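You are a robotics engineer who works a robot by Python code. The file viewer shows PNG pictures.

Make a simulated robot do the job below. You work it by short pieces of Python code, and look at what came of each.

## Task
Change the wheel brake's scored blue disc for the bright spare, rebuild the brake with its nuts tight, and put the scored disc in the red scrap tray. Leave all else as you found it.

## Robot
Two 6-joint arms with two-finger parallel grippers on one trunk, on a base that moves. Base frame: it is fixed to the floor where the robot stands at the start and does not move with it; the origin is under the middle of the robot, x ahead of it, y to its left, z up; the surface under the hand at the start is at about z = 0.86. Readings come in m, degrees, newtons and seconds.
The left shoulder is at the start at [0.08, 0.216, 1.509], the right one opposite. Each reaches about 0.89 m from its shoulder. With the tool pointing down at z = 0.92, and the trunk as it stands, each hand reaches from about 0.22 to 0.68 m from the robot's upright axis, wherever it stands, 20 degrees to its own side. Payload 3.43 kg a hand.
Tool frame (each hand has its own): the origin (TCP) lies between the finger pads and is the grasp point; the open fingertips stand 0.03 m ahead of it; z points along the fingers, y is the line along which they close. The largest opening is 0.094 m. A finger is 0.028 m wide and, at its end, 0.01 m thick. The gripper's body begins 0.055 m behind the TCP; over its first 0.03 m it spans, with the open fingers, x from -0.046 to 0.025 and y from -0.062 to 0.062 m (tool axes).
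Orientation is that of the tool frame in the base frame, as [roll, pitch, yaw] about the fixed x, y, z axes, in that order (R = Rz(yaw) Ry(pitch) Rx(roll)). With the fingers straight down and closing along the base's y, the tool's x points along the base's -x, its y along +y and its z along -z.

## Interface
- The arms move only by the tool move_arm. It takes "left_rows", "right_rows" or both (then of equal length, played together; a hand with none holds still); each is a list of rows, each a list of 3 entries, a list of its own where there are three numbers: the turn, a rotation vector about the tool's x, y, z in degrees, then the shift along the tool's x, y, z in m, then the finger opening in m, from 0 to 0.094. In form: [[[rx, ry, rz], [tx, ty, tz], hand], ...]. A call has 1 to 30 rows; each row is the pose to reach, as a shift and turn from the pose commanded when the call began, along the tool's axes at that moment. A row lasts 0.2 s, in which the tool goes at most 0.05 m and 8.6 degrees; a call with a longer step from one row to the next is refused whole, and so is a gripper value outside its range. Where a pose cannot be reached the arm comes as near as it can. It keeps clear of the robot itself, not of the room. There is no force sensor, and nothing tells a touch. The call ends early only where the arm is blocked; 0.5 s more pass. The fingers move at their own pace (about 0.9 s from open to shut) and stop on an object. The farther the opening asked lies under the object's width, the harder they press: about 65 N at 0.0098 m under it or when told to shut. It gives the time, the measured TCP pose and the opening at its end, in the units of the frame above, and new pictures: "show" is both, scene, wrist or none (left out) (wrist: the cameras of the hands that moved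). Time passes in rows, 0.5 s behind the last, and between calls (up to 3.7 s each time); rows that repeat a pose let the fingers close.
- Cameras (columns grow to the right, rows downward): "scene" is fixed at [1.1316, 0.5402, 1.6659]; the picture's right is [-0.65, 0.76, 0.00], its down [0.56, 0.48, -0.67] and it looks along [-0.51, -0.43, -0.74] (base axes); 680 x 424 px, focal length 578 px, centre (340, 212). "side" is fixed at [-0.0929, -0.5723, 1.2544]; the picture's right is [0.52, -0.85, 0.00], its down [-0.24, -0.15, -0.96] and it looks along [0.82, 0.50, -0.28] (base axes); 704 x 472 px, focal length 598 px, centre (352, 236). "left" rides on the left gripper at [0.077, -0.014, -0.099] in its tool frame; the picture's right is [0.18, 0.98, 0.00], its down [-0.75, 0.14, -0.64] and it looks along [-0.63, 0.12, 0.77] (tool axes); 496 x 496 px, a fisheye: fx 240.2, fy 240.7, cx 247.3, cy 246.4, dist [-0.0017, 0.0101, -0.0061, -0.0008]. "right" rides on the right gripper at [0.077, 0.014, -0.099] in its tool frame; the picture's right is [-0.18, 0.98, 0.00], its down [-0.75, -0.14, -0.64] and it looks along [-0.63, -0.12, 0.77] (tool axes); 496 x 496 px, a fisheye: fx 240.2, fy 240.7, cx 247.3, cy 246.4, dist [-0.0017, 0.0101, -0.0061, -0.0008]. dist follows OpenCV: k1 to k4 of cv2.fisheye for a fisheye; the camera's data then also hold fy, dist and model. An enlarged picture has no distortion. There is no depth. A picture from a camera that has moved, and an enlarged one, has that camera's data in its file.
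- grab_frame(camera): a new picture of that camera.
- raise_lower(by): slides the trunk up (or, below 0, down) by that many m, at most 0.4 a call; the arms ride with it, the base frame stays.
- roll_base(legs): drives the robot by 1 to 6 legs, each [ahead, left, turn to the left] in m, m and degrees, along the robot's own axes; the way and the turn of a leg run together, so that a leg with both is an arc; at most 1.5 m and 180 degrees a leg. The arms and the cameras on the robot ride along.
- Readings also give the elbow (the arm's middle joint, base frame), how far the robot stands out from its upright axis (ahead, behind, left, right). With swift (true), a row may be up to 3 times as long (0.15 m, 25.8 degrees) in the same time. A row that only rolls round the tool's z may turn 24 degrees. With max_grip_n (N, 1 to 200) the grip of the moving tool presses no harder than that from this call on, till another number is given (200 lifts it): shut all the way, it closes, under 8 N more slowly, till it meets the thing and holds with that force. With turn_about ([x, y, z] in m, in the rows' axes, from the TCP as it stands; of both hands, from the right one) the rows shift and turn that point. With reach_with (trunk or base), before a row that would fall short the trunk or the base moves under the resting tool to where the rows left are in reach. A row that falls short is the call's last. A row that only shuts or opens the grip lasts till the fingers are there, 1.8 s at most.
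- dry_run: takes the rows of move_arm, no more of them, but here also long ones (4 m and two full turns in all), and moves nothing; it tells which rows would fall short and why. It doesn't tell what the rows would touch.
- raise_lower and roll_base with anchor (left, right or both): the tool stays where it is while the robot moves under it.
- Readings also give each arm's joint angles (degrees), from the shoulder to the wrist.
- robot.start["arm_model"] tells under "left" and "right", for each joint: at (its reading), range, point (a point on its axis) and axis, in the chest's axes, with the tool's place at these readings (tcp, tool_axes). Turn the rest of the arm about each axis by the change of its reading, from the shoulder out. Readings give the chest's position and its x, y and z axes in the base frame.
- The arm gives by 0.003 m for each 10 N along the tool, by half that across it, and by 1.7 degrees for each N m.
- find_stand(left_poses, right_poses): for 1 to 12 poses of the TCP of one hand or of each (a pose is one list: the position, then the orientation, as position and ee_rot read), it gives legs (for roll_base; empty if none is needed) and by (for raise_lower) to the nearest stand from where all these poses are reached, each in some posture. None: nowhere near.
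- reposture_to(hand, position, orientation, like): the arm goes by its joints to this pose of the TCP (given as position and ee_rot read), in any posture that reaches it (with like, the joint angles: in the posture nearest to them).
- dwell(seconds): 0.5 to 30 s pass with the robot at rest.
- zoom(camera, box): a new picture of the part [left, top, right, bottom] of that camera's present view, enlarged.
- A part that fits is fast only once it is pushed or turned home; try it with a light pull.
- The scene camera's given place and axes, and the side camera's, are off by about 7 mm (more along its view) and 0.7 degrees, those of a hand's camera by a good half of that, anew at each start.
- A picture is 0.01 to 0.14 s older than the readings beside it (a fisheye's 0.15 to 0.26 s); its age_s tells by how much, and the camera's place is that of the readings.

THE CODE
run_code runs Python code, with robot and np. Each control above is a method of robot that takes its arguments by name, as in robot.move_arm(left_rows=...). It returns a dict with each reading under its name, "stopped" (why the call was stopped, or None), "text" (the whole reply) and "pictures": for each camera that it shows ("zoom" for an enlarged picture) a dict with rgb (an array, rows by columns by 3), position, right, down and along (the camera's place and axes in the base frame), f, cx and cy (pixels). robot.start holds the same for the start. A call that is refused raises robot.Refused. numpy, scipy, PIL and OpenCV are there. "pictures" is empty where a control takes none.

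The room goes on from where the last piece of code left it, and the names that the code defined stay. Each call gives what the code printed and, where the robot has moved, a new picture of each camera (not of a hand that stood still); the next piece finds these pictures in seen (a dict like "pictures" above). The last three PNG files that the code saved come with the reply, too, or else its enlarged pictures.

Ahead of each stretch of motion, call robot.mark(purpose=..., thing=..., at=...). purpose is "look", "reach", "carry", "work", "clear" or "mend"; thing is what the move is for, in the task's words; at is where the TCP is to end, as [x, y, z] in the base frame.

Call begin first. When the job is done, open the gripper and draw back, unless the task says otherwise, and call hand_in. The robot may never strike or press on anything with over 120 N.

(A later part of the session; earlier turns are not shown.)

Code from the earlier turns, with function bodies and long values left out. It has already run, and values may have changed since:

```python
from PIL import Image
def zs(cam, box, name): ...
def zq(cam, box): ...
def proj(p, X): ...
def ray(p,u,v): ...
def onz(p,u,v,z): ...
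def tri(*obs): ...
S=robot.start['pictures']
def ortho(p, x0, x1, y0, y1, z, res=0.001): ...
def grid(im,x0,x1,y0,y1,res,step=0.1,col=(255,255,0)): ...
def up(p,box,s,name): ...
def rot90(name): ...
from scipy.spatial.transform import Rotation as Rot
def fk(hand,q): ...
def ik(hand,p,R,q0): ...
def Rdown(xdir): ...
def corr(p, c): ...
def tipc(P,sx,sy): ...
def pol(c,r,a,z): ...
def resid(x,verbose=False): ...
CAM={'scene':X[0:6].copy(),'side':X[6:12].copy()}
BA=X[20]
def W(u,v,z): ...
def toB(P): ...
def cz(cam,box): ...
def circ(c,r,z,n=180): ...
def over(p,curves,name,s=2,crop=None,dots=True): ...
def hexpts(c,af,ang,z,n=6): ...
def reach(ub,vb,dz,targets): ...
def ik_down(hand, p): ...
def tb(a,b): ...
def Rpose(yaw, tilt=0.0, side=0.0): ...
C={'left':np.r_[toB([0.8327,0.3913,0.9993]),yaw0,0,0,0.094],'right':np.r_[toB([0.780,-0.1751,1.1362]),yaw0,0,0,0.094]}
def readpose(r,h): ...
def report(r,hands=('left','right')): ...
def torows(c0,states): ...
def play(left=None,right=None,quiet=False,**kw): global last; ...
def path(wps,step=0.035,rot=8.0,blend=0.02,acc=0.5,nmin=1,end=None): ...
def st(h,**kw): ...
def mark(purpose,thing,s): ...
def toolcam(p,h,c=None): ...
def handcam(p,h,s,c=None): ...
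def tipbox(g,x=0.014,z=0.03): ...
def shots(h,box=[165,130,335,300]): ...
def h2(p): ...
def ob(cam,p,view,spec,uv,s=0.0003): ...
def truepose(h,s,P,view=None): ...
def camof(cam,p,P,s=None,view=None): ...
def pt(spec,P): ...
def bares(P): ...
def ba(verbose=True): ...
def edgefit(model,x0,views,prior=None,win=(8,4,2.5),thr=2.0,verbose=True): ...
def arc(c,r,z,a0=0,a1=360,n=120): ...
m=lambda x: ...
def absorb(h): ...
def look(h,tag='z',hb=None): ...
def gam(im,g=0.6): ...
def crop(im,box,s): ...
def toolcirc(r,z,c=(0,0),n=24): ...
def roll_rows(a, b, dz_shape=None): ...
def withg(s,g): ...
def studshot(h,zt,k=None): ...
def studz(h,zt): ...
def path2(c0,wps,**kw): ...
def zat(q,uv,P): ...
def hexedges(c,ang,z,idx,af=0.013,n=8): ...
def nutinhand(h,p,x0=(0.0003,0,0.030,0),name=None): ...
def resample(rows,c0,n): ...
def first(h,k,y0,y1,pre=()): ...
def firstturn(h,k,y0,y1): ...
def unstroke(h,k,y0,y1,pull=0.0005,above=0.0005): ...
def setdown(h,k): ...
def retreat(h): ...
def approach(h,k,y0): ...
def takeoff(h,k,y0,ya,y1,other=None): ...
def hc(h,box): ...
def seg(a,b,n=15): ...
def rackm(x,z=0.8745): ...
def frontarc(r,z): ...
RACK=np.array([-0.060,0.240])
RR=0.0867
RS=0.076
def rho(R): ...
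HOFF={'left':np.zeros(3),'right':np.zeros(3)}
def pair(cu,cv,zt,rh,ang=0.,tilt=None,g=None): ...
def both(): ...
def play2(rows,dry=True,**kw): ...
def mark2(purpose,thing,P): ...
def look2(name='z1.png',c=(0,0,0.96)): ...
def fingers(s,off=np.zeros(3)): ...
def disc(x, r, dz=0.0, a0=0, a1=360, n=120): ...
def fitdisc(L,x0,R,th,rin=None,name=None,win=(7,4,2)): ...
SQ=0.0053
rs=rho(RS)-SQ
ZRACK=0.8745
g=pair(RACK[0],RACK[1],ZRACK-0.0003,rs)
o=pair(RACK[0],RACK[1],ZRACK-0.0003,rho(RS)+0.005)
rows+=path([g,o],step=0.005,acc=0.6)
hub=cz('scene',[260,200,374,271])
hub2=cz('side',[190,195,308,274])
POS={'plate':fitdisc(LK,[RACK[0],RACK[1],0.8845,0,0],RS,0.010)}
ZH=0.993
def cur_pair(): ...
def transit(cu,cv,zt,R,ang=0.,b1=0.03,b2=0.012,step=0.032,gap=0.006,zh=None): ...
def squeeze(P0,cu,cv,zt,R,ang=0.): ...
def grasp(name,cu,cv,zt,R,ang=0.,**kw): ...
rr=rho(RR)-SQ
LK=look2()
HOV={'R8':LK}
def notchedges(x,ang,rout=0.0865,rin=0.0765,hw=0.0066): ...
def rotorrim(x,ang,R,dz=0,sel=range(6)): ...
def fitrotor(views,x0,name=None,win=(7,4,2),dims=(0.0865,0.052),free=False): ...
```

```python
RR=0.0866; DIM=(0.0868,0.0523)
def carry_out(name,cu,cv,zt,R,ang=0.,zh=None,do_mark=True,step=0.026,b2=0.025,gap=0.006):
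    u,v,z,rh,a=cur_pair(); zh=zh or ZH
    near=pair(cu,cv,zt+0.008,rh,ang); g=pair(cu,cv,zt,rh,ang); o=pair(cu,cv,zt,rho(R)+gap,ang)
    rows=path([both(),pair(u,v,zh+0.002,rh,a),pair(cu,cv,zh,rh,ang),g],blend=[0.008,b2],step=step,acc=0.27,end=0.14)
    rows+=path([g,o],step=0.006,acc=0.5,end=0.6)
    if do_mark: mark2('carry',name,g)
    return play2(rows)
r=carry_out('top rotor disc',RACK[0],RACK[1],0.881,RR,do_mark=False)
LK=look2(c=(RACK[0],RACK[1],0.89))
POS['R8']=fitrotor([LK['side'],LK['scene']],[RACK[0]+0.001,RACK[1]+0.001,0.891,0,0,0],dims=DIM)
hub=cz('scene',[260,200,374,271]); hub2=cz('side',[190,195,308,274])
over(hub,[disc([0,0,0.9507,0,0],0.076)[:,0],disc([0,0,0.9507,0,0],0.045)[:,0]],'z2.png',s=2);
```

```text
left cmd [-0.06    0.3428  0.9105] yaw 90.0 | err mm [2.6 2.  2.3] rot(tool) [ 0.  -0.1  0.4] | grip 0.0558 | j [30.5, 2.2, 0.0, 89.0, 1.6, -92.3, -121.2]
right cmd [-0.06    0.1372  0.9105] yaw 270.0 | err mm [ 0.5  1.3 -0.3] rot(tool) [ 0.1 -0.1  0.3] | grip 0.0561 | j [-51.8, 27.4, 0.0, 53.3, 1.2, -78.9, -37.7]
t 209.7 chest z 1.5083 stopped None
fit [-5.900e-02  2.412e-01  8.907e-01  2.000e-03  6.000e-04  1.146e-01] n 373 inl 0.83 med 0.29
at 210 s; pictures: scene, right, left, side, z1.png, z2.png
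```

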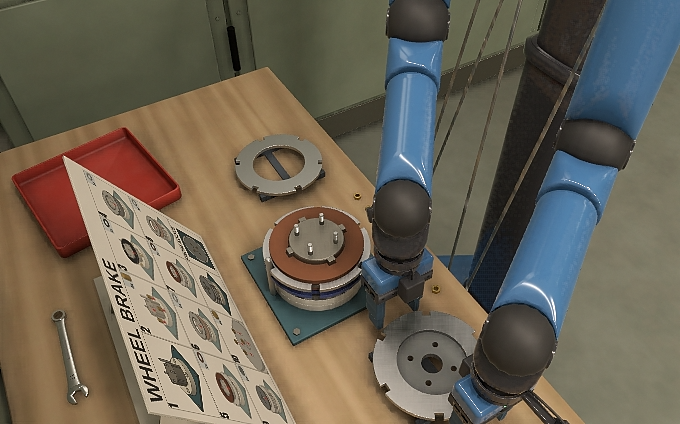

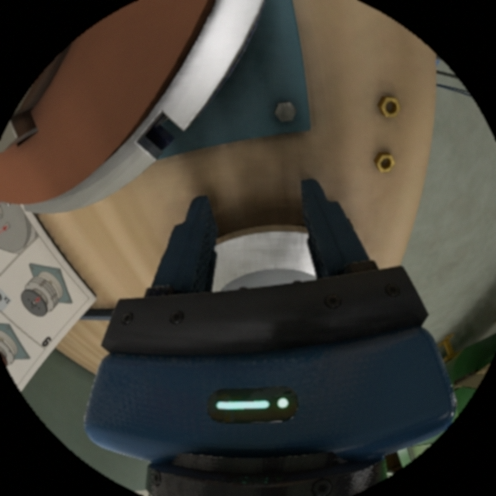

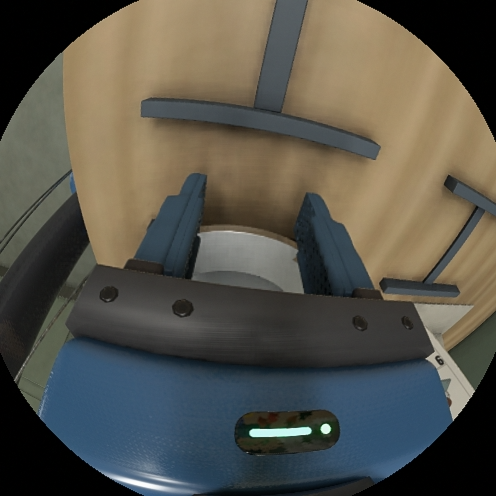

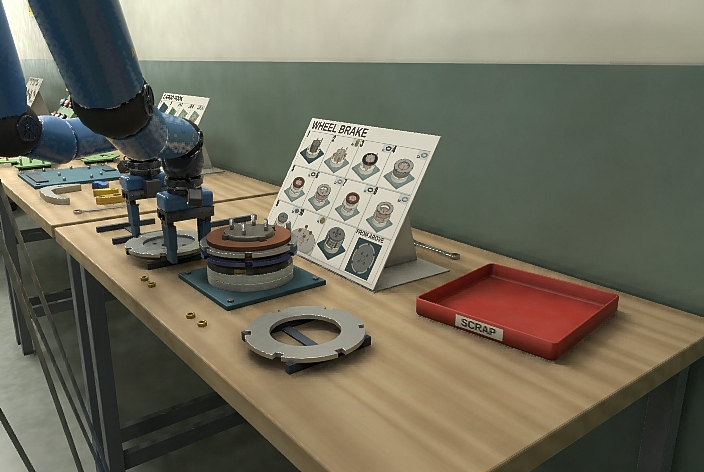

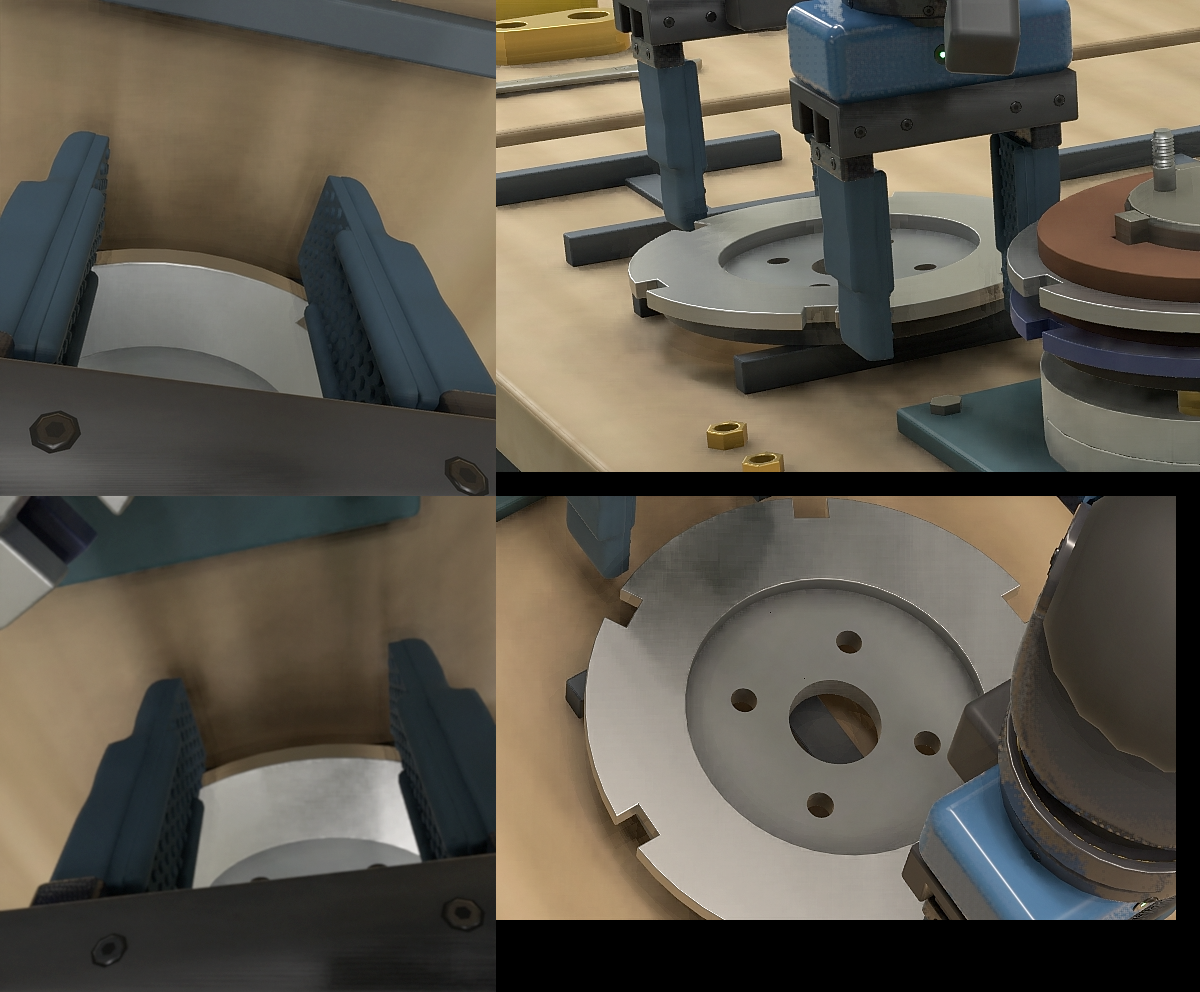

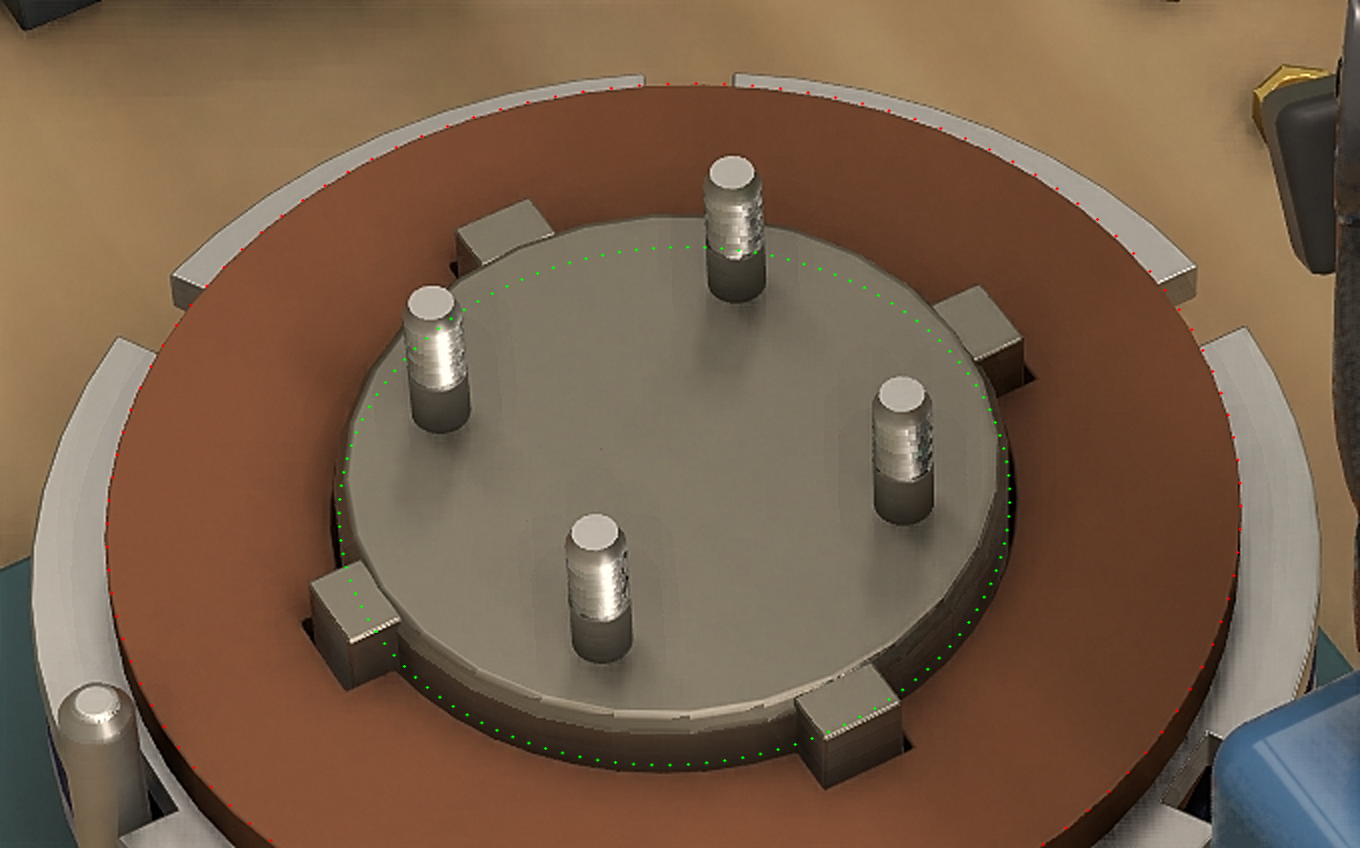

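```python
def statoredges(x,ang,rin=0.0458,rs_=0.0517,hw=0.0065):
    out=[disc(x,0.076)]
    for k in range(4):
        a=np.radians(ang+90*k); e=np.array([np.cos(a),np.sin(a)]); t=np.array([-e[1],e[0]])
        def P(r,s):
            d=r*e+s*t; return (x[0]+d[0],x[1]+d[1],x[2]+x[3]*d[0]+x[4]*d[1])
        out+=[seg(P(rin,-hw),P(rs_,-hw),6),seg(P(rin,hw),P(rs_,hw),6),seg(P(rs_,-hw),P(rs_,hw),6),disc(x,rin,0,ang+90*k+10,ang+90*k+80,14)]
    return np.vstack(out)
SD=(0.0458,0.0517,0.0065)
def fitstator(views,x0,name=None,win=(7,4,2),free=False):
    def m(x): return [statoredges(x,x[5],*(x[6:9] if free else SD))]*len(views)
    x=edgefit(m,list(x0)+(list(SD) if free else []),views,prior=[0.004,0.004,0.004,0.03,0.03,3]+([0.002]*3 if free else []),win=win)
    if name: Image.fromarray(np.vstack([over(v,[m(x)[0][:,0]],None,s=1)[:,:680] for v in views])).save(name)
    return x
r=grasp('upper stator disc',0,0,0.9438,RS,gap=0.005)
print([r[h+'_position'][2] for h in C])
mark2('carry','upper stator disc',pair(RACK[0],RACK[1],0.893,rs))
r=play2(path2(both(),[pair(0,0,0.969,rs)],step=0.008))
LK=look2(); HOV['S7']=LK
x=fitstator([LK['side'],LK['scene']],[0,0,0.974,0,0,0],name='z2.png',free=True)
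```

```text
left cmd [0.     0.0802 0.9733] yaw 90.0 | err mm [0.9 5.4 1.9] rot(tool) [-0.   0.8 -0. ] | grip 0.0558 | j [-11.2, 4.2, 0.0, 97.8, 1.3, -101.9, -78.9]
right cmd [-0.     -0.0802  0.9733] yaw 270.0 | err mm [-1.3 -5.7  1.2] rot(tool) [0.1 0.7 0.6] | grip 0.0559 | j [-25.7, 8.8, 0.0, 91.8, 1.1, -99.9, -63.2]
t 213.8 chest z 1.5084 stopped None
[0.9752, 0.9745]
left cmd [0.     0.0802 0.9985] yaw 90.0 | err mm [-0.8  5.3 -0.5] rot(tool) [ 0.3  1.1 -0.1] | grip 0.0558 | j [-11.5, 4.8, 0.0, 101.4, 0.8, -106.3, -78.6]
right cmd [-0.     -0.0802  0.9985] yaw 270.0 | err mm [-1.6 -2.7 -3.2] rot(tool) [-0.2  1.2  0.6] | grip 0.0561 | j [-25.9, 9.4, 0.0, 95.1, 0.8, -104.2, -62.9]
t 215.2 chest z 1.5082 stopped None
fit [ 3.000e-04  9.000e-04  9.728e-01 -1.600e-03  6.500e-03  3.297e-01
  4.590e-02  5.270e-02  6.700e-03] n 397 inl 0.88 med 0.24
at 215 s; pictures: scene, right, left, side, z1.png, z2.png
```

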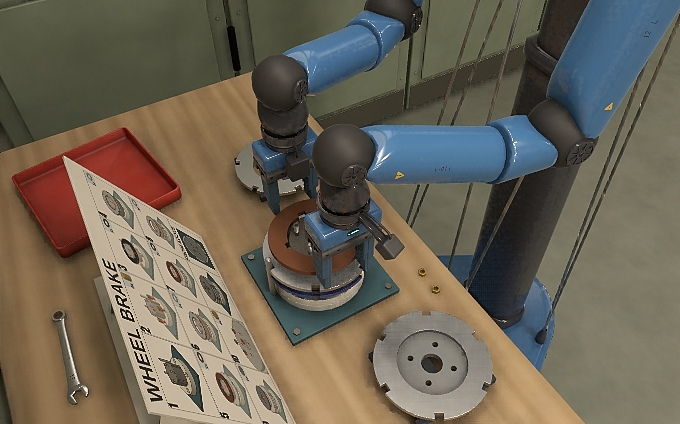

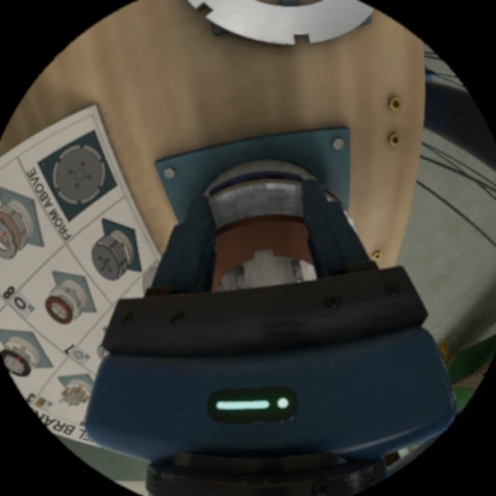

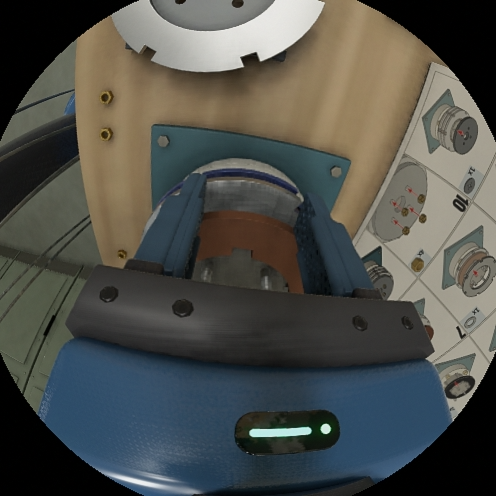

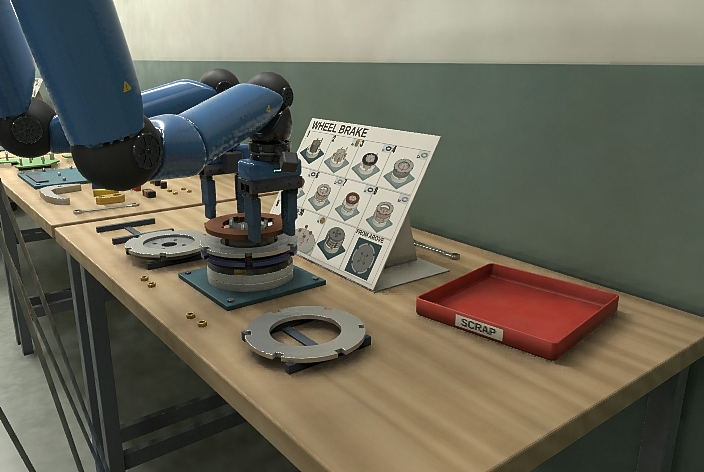

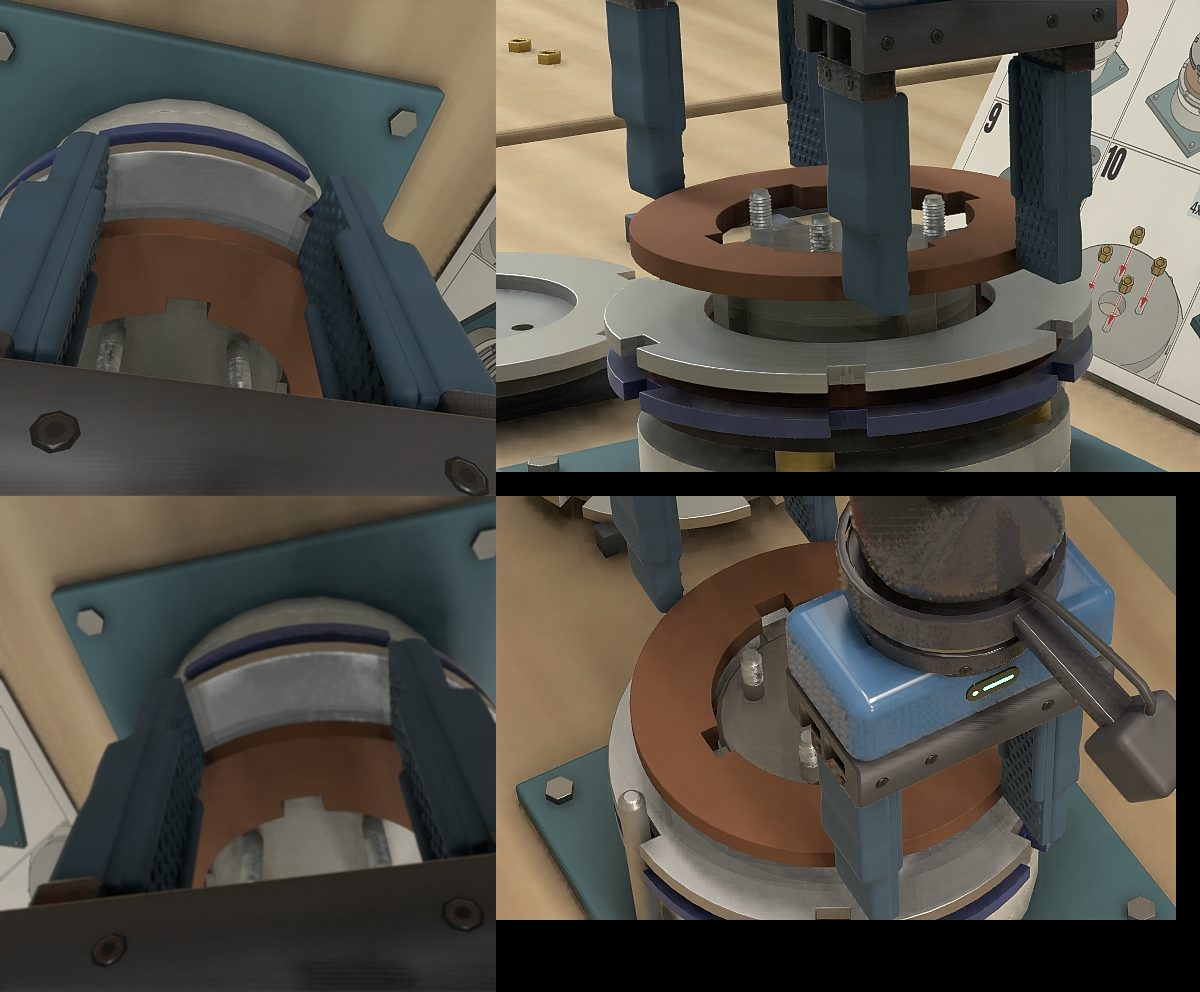

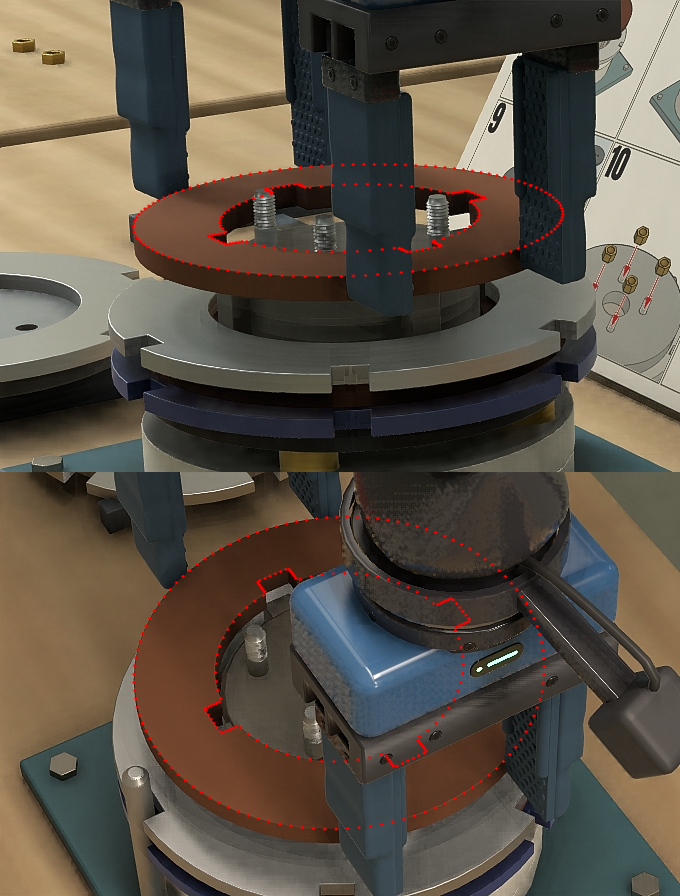

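```python
SD=(0.0459,0.0527,0.0067)
r=carry_out('upper stator disc',RACK[0],RACK[1],0.8932,RS,zh=0.997,do_mark=False,gap=0.005)
LK=look2(c=(RACK[0],RACK[1],0.90))
POS['S7']=fitstator([LK['side'],LK['scene']],[RACK[0]+0.001,RACK[1]+0.001,0.900,0,0,0])
assert abs(POS['S7'][2]-0.900)<0.0015
r=grasp('middle rotor disc',0,0,0.932,RR)
r=carry_out('middle rotor disc',RACK[0],RACK[1],0.897,RR)
LK=look2(c=(RACK[0],RACK[1],0.905))
POS['R6']=fitrotor([LK['side'],LK['scene']],[RACK[0]+0.001,RACK[1]+0.001,0.907,0,0,0],dims=DIM)
```

```text
left cmd [-0.06    0.3305  0.9227] yaw 90.0 | err mm [ 2.  -0.3  2. ] rot(tool) [0.3 0.  0.3] | grip 0.0558 | j [28.7, 1.0, 0.0, 92.6, 1.6, -94.6, -119.2]
right cmd [-0.06    0.1495  0.9227] yaw 270.0 | err mm [0.5 0.5 1. ] rot(tool) [0.1 0.  0.3] | grip 0.0556 | j [-52.7, 29.0, 0.0, 52.9, 1.1, -80.1, -36.8]
t 220.3 chest z 1.5076 stopped None
fit [-0.0586  0.241   0.8999  0.001  -0.0011  0.3851] n 384 inl 0.93 med 0.26
left cmd [0.     0.0915 0.9615] yaw 90.0 | err mm [1.  4.  0.1] rot(tool) [0.2 0.7 0.2] | grip 0.0562 | j [-9.7, 3.9, 0.0, 96.0, 1.3, -99.9, -80.7]
right cmd [-0.     -0.0915  0.9615] yaw 270.0 | err mm [-1.  -4.2 -1. ] rot(tool) [0.1 0.6 0.4] | grip 0.0561 | j [-24.3, 8.0, 0.0, 90.6, 1.2, -98.0, -64.7]
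t 224.5 chest z 1.5077 stopped None
left cmd [-0.06    0.3428  0.9265] yaw 90.0 | err mm [0.6 1.4 0.1] rot(tool) [0.2 0.  0.3] | grip 0.0557 | j [30.5, 1.9, 0.0, 92.1, 1.6, -95.1, -121.1]
right cmd [-0.06    0.1372  0.9265] yaw 270.0 | err mm [ 0.  -0.3 -1.2] rot(tool) [0.  0.1 0.2] | grip 0.0555 | j [-51.8, 26.4, 0.0, 57.8, 1.1, -82.5, -37.7]
t 230.4 chest z 1.5076 stopped None
fit [-5.960e-02  2.413e-01  9.068e-01  2.000e-03  6.000e-04  8.830e-02] n 383 inl 0.8 med 0.29
at 230 s; pictures: scene, right, left, side, z1.png
```

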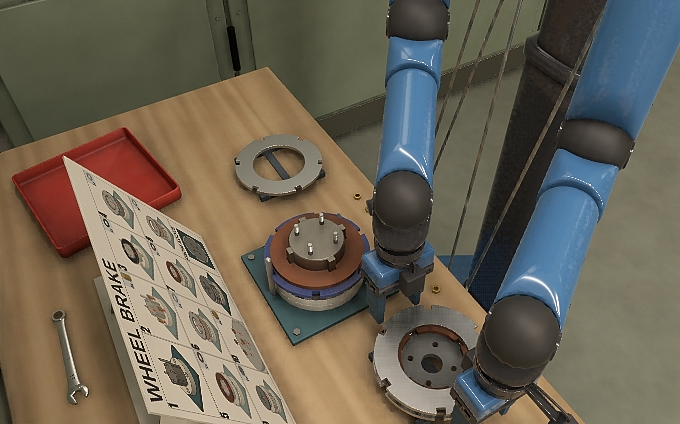

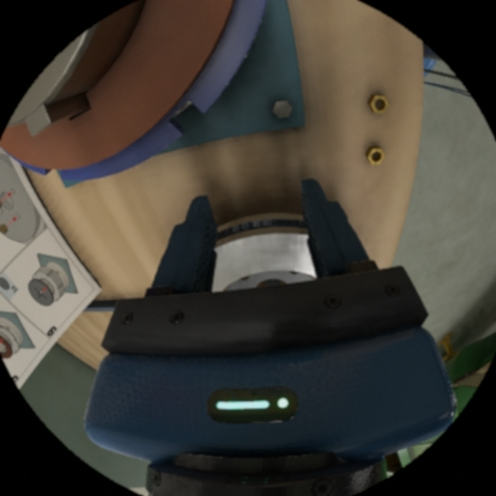

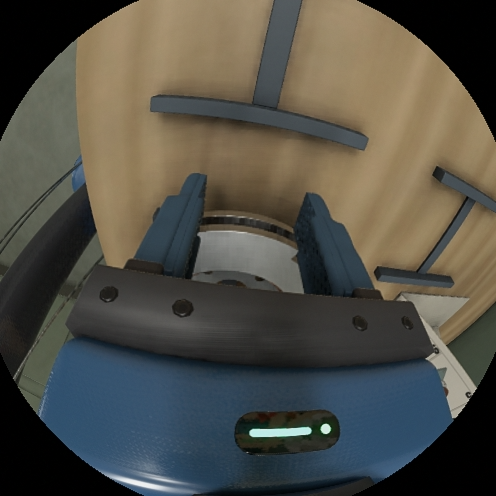

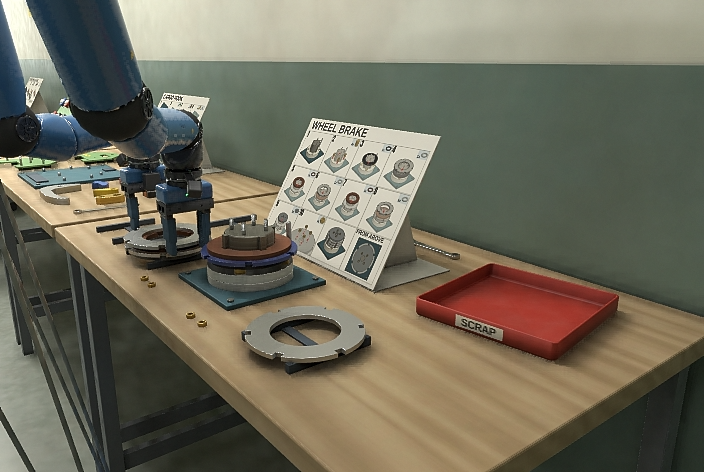

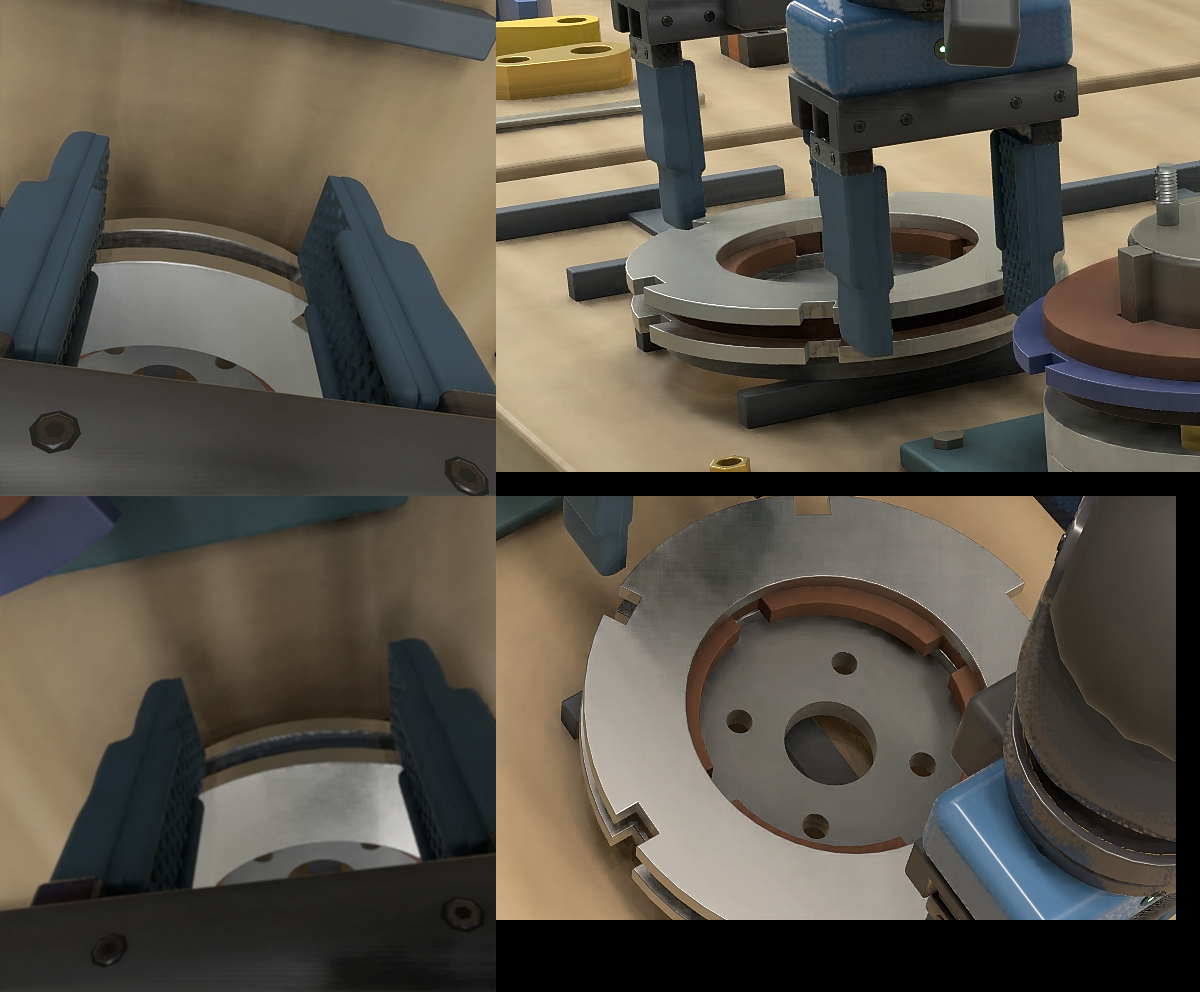

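```python
r=grasp('lower stator disc',0,0,0.9274,RS,gap=0.005)
r=carry_out('lower stator disc',RACK[0],RACK[1],0.9088,RS,zh=0.997,gap=0.005)
LK=look2(c=(RACK[0],RACK[1],0.915))
POS['S5']=fitstator([LK['side'],LK['scene']],[RACK[0]+0.001,RACK[1]+0.001,0.916,0,0,0])
hub=cz('scene',[255,205,380,290]); hub2=cz('side',[190,205,308,284])
POS['blue0']=fitrotor([hub,hub2],[0,0,0.9259,0,0,0],dims=DIM,name='z2.png')
```

```text
left cmd [0.     0.0802 0.9569] yaw 90.0 | err mm [-0.3  4.7  1.8] rot(tool) [0.1 0.9 0.1] | grip 0.0559 | j [-11.4, 4.1, 0.0, 95.0, 1.1, -99.0, -78.9]
right cmd [-0.     -0.0802  0.9569] yaw 270.0 | err mm [ 0.1 -4.8 -0.1] rot(tool) [0.1 1.  0.5] | grip 0.0555 | j [-25.7, 8.9, 0.0, 88.7, 0.9, -97.1, -63.5]
t 234.6 chest z 1.5077 stopped None
left cmd [-0.06    0.3305  0.9383] yaw 90.0 | err mm [-0.1  2.1  1.3] rot(tool) [0.2 0.  0.1] | grip 0.0557 | j [28.9, 0.8, 0.0, 95.4, 1.6, -97.3, -119.4]
right cmd [-0.06    0.1495  0.9383] yaw 270.0 | err mm [ 0.1 -0.1 -0.2] rot(tool) [0.1 0.1 0.3] | grip 0.0555 | j [-52.5, 28.1, 0.0, 57.1, 1.1, -83.5, -36.9]
t 240.1 chest z 1.5076 stopped None
fit [-5.840e-02  2.411e-01  9.159e-01  9.000e-04 -6.000e-04 -1.303e-01] n 381 inl 0.93 med 0.25
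fit [ 1.000e-04  2.000e-04  9.258e-01  1.900e-03 -6.000e-04 -2.190e-02] n 412 inl 0.82 med 0.34
at 240 s; pictures: scene, right, left, side, z1.png, z2.png
```

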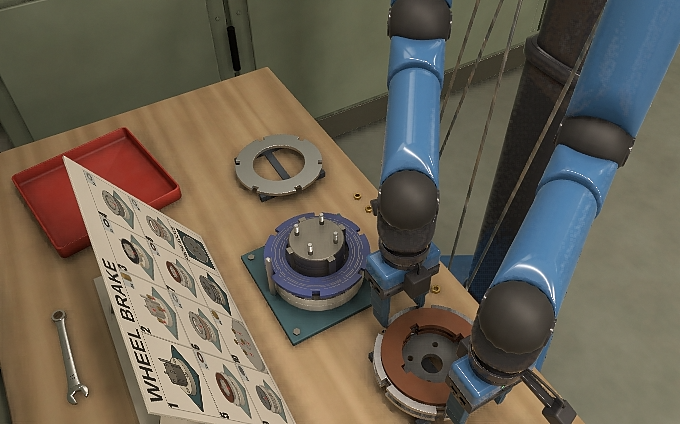

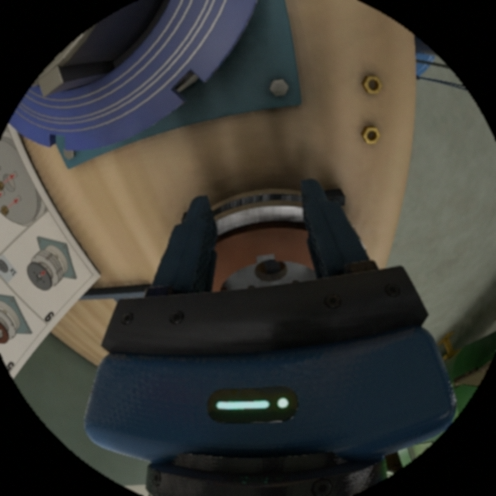

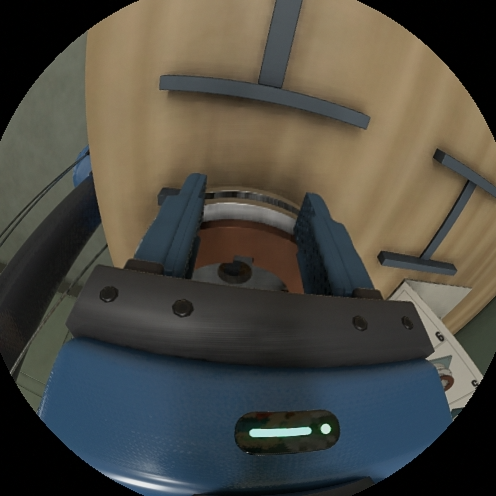

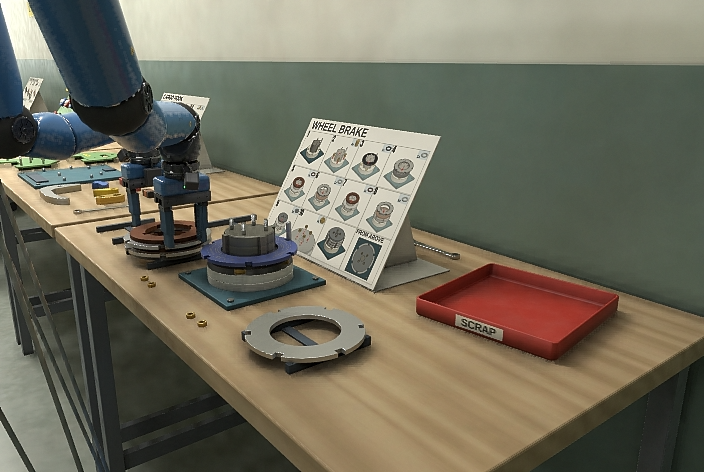

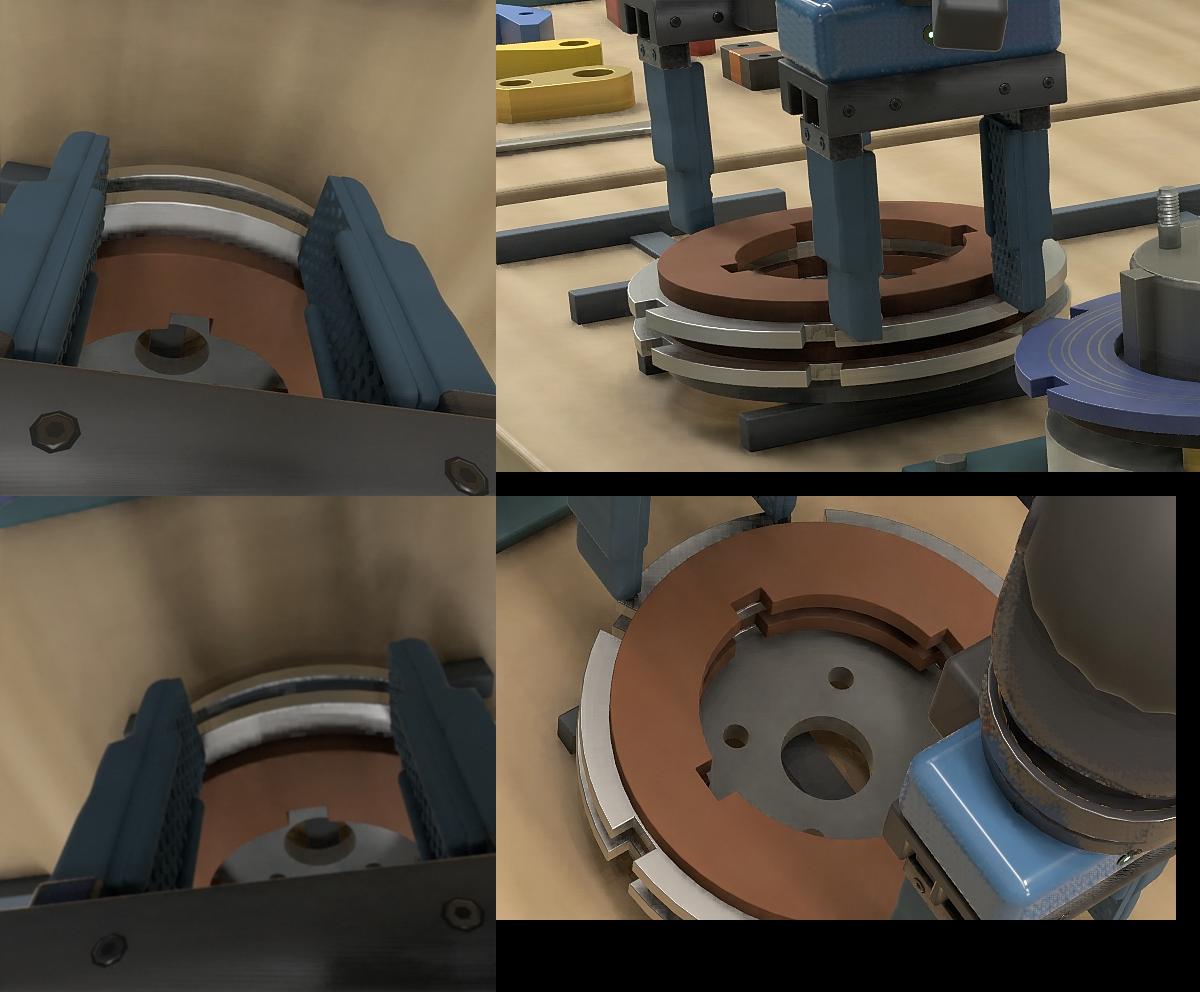

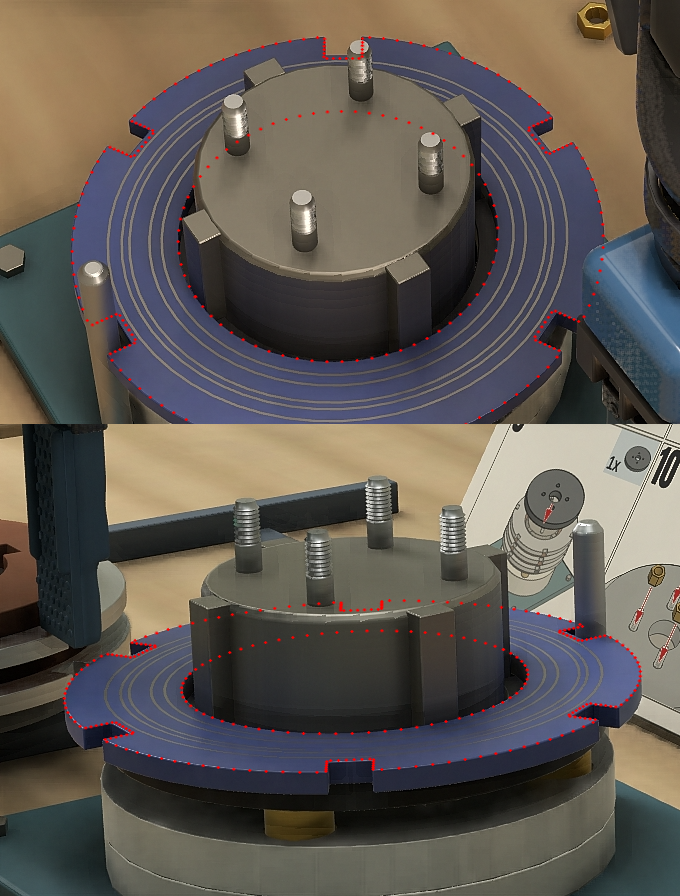

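```python
sc=corr(S['scene'],CAM['scene'])
print('wall foot',[toB(onz(sc,u,v,0)).round(2) for u,v in [(330,138),(440,99),(620,28)]])
PARK=np.array([-0.07,-0.48])
chest=toB([0.2598,0.2357,1.5082]); hd=np.radians(-19.89)-BA
def joints(P,dz=0.):
    out=[]
    for h,s in (('left',P[:7]),('right',P[7:])):
        Rz=Rot.from_rotvec([0,0,-hd]).as_matrix()
        q,e=ik(h,Rz@(s[:3]-chest-[0,0,dz]),Rz@Rpose(*s[3:6]),[0,20,0,80,0,-100,-60])
        out.append((q.round(0).tolist(),round(float(e),4)))
    return out
for P,dz in [(pair(0,0,0.995,rr),0),(pair(-0.04,-0.25,1.0,rr,15),0),(pair(-0.06,-0.38,1.015,rr,25),0),(pair(*PARK,1.03,rr,30),0),(pair(*PARK,0.861,rr+0.011,30),-0.16),(pair(*PARK,0.861,rr,30),-0.16),(pair(-0.059,-0.2707,0.8715,rr+0.011,30),-0.09),(pair(-0.059,-0.2707,0.90,rr+0.011,30),-0.09),(pair(-0.059,-0.2707,0.96,rr,30),0)]:
    print(joints(P,dz))
sp1=cz('scene',[222,125,337,210]); sp2=cz('side',[235,295,380,385])
POS['spare']=fitrotor([sp1,sp2],[-0.0594,-0.2707,0.8808,0,0,30],dims=DIM,name='z1.png')
```

```text
wall foot [array([-0.68, -1.2 ,  0.  ]), array([-1.27, -1.18,  0.  ]), array([-2.51, -1.19,  0.  ])]
[([-10.0, 5.0, 0.0, 106.0, 2.0, -111.0, -80.0], 0.0), ([-24.0, 9.0, 0.0, 100.0, 2.0, -109.0, -65.0], 0.0)]
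[([-46.0, 15.0, 0.0, 94.0, 1.0, -107.0, -29.0], 0.0), ([13.0, 3.0, 0.0, 109.0, 2.0, -113.0, -116.0], 0.0)]
[([-59.0, 29.0, 0.0, 74.0, 0.0, -102.0, -6.0], 0.0), ([30.0, 10.0, 0.0, 103.0, 1.0, -115.0, -144.0], 0.0)]
[([-66.0, 48.0, 0.0, 44.0, -0.0, -90.0, 5.0], 0.0), ([41.0, 19.0, 0.0, 94.0, 1.0, -114.0, -160.0], 0.0)]
[([-66.0, 45.0, 0.0, 48.0, -0.0, -91.0, 6.0], 0.0), ([41.0, 20.0, 0.0, 90.0, 1.0, -112.0, -161.0], 0.0)]
[([-66.0, 48.0, 0.0, 42.0, -0.0, -88.0, 5.0], 0.0), ([41.0, 18.0, 0.0, 93.0, 1.0, -113.0, -160.0], 0.0)]
[([-53.0, 11.0, 0.0, 92.0, 0.0, -101.0, -7.0], 0.0), ([15.0, 4.0, 0.0, 101.0, 1.0, -106.0, -134.0], 0.0)]
[([-53.0, 12.0, 0.0, 96.0, 0.0, -106.0, -7.0], 0.0), ([15.0, 5.0, 0.0, 105.0, 2.0, -111.0, -134.0], 0.0)]
[([-53.0, 13.0, 0.0, 89.0, 0.0, -100.0, -7.0], 0.0), ([14.0, 3.0, 0.0, 102.0, 2.0, -106.0, -133.0], 0.0)]
fit [-5.93000e-02 -2.70200e-01  8.81000e-01  2.10000e-03 -2.00000e-04
  3.01033e+01] n 516 inl 0.88 med 0.3
at 240 s; pictures: z1.png
```

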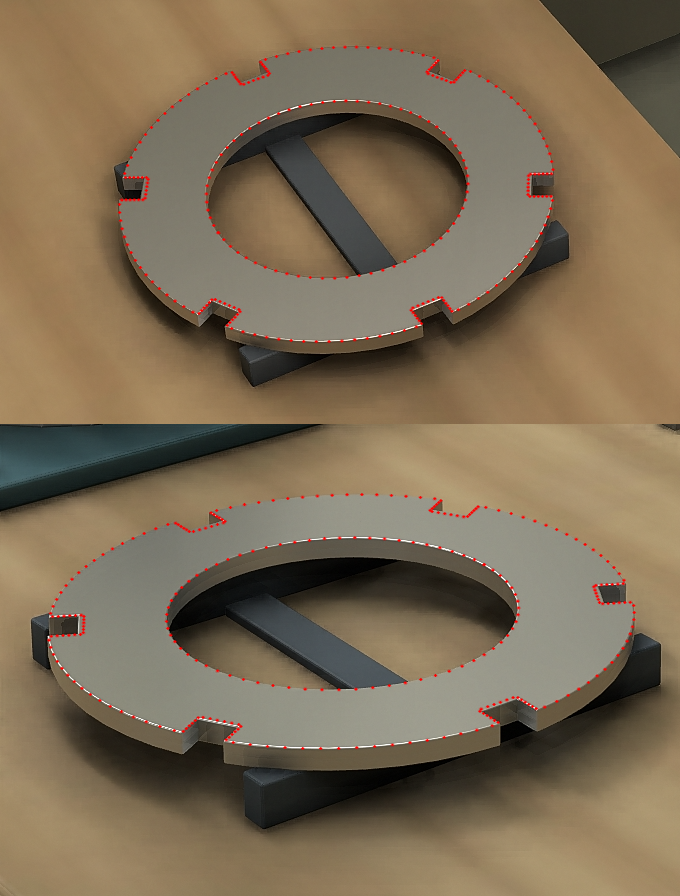

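```python
SPR=np.array([-0.0593,-0.2702])
for P,dz in [(pair(-0.04,-0.25,0.99,rr,8),0),(pair(-0.06,-0.38,0.995,rr,12),0),(pair(*PARK,1.013,rr,15),0),(pair(*PARK,0.861,rr+0.011,15),-0.145),(pair(*PARK,0.861,rr,15),-0.145),(pair(*PARK,0.925,rr+0.011,15),-0.08),(pair(*SPR,0.8715,rr+0.011,-5),-0.08),(pair(*SPR,0.90,rr+0.014,-5),-0.08),(pair(*SPR,0.96,rr,-5),0),(pair(-0.03,-0.15,0.993,rr,10),0),(pair(0,0,0.993,rr,25),0)]:
    print(joints(P,dz))
```

```text
[([-45.0, 16.0, 0.0, 91.0, 1.0, -105.0, -37.0], 0.0), ([13.0, 1.0, 0.0, 110.0, 2.0, -111.0, -110.0], 0.0)]
[([-57.0, 30.0, 0.0, 69.0, 1.0, -98.0, -21.0], 0.0), ([33.0, 7.0, 0.0, 104.0, 2.0, -112.0, -134.0], 0.0)]
[([-64.0, 49.0, 0.0, 39.0, 0.0, -86.0, -12.0], 0.0), ([44.0, 16.0, 0.0, 94.0, 1.0, -112.0, -148.0], 0.0)]
[([-63.0, 46.0, 0.0, 43.0, 0.0, -87.0, -12.0], 0.0), ([44.0, 17.0, 0.0, 91.0, 1.0, -110.0, -149.0], 0.0)]
[([-64.0, 49.0, 0.0, 36.0, 0.0, -84.0, -12.0], 0.0), ([44.0, 16.0, 0.0, 93.0, 1.0, -111.0, -148.0], 0.0)]
[([-63.0, 46.0, 0.0, 43.0, 0.0, -87.0, -12.0], 0.0), ([44.0, 17.0, 0.0, 91.0, 1.0, -110.0, -149.0], 0.0)]
[([-45.0, 16.0, 0.0, 83.0, 2.0, -98.0, -50.0], 0.0), ([21.0, -5.0, 0.0, 109.0, 2.0, -105.0, -105.0], 0.0)]
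[([-45.0, 16.0, 0.0, 88.0, 2.0, -103.0, -50.0], 0.0), ([21.0, -4.0, 0.0, 114.0, 2.0, -110.0, -105.0], 0.0)]
[([-46.0, 18.0, 0.0, 83.0, 2.0, -99.0, -49.0], 0.0), ([19.0, -5.0, 0.0, 111.0, 2.0, -106.0, -103.0], 0.0)]
[([-34.0, 7.0, 0.0, 103.0, 2.0, -109.0, -46.0], 0.0), ([-3.0, 2.0, 0.0, 109.0, 2.0, -111.0, -96.0], 0.0)]
[([-13.0, -1.0, 0.0, 113.0, 2.0, -110.0, -52.0], 0.0), ([-23.0, 16.0, 0.0, 91.0, 2.0, -107.0, -91.0], 0.0)]
at 240 s; pictures: none, as the robot has not moved
```

```python
HOFF['left']=np.array([0,0,-0.001])
r=grasp('scored blue disc',0,0,0.9193,RR)
rows=path2(both(),[pair(0,0,0.997,rr),pair(-0.05,-0.3,0.992,rr,9),pair(*PARK,1.015,rr,15)],blend=[0.008,0.08],step=0.028,acc=0.27,end=0.25)
mark2('carry','scored blue disc',pair(*PARK,0.861,rr,15))
r=play2(rows)
LK=look2(c=(PARK[0],PARK[1],1.015))
```

```text
left cmd [0.     0.0915 0.9478] yaw 90.0 | err mm [-0.5  4.7  0. ] rot(tool) [ 0.1  0.8 -0.2] | grip 0.0560 | j [-9.8, 3.6, 0.0, 93.9, 1.2, -97.4, -80.4]
right cmd [-0.     -0.0915  0.9488] yaw 270.0 | err mm [-1.4 -3.4 -0.2] rot(tool) [0.2 0.7 0.4] | grip 0.0558 | j [-24.3, 8.1, 0.0, 88.3, 1.1, -95.7, -64.8]
t 244.2 chest z 1.5077 stopped None
Traceback (most recent call last):
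  File "code51", line 6, in <module>
    r=play2(rows)
  File "code38", line 18, in play2
    assert t.startswith('every'),t
           ~~~~~~~~~~~~^^^^^^^^^
AssertionError: left hand would fall short: row 19, 20, 21, 22, 23, 24, 25 (row 19: the arm would meet the robot's body; short by 0.017 m and 1.0 degrees; no clear posture reaches the last pose from here; it does with the base -0.141 m ahead and -0.141 to the left; with reach_with the robot looks for a place from which the rows are in reach)
at 244 s; pictures: scene, right, left, side
```

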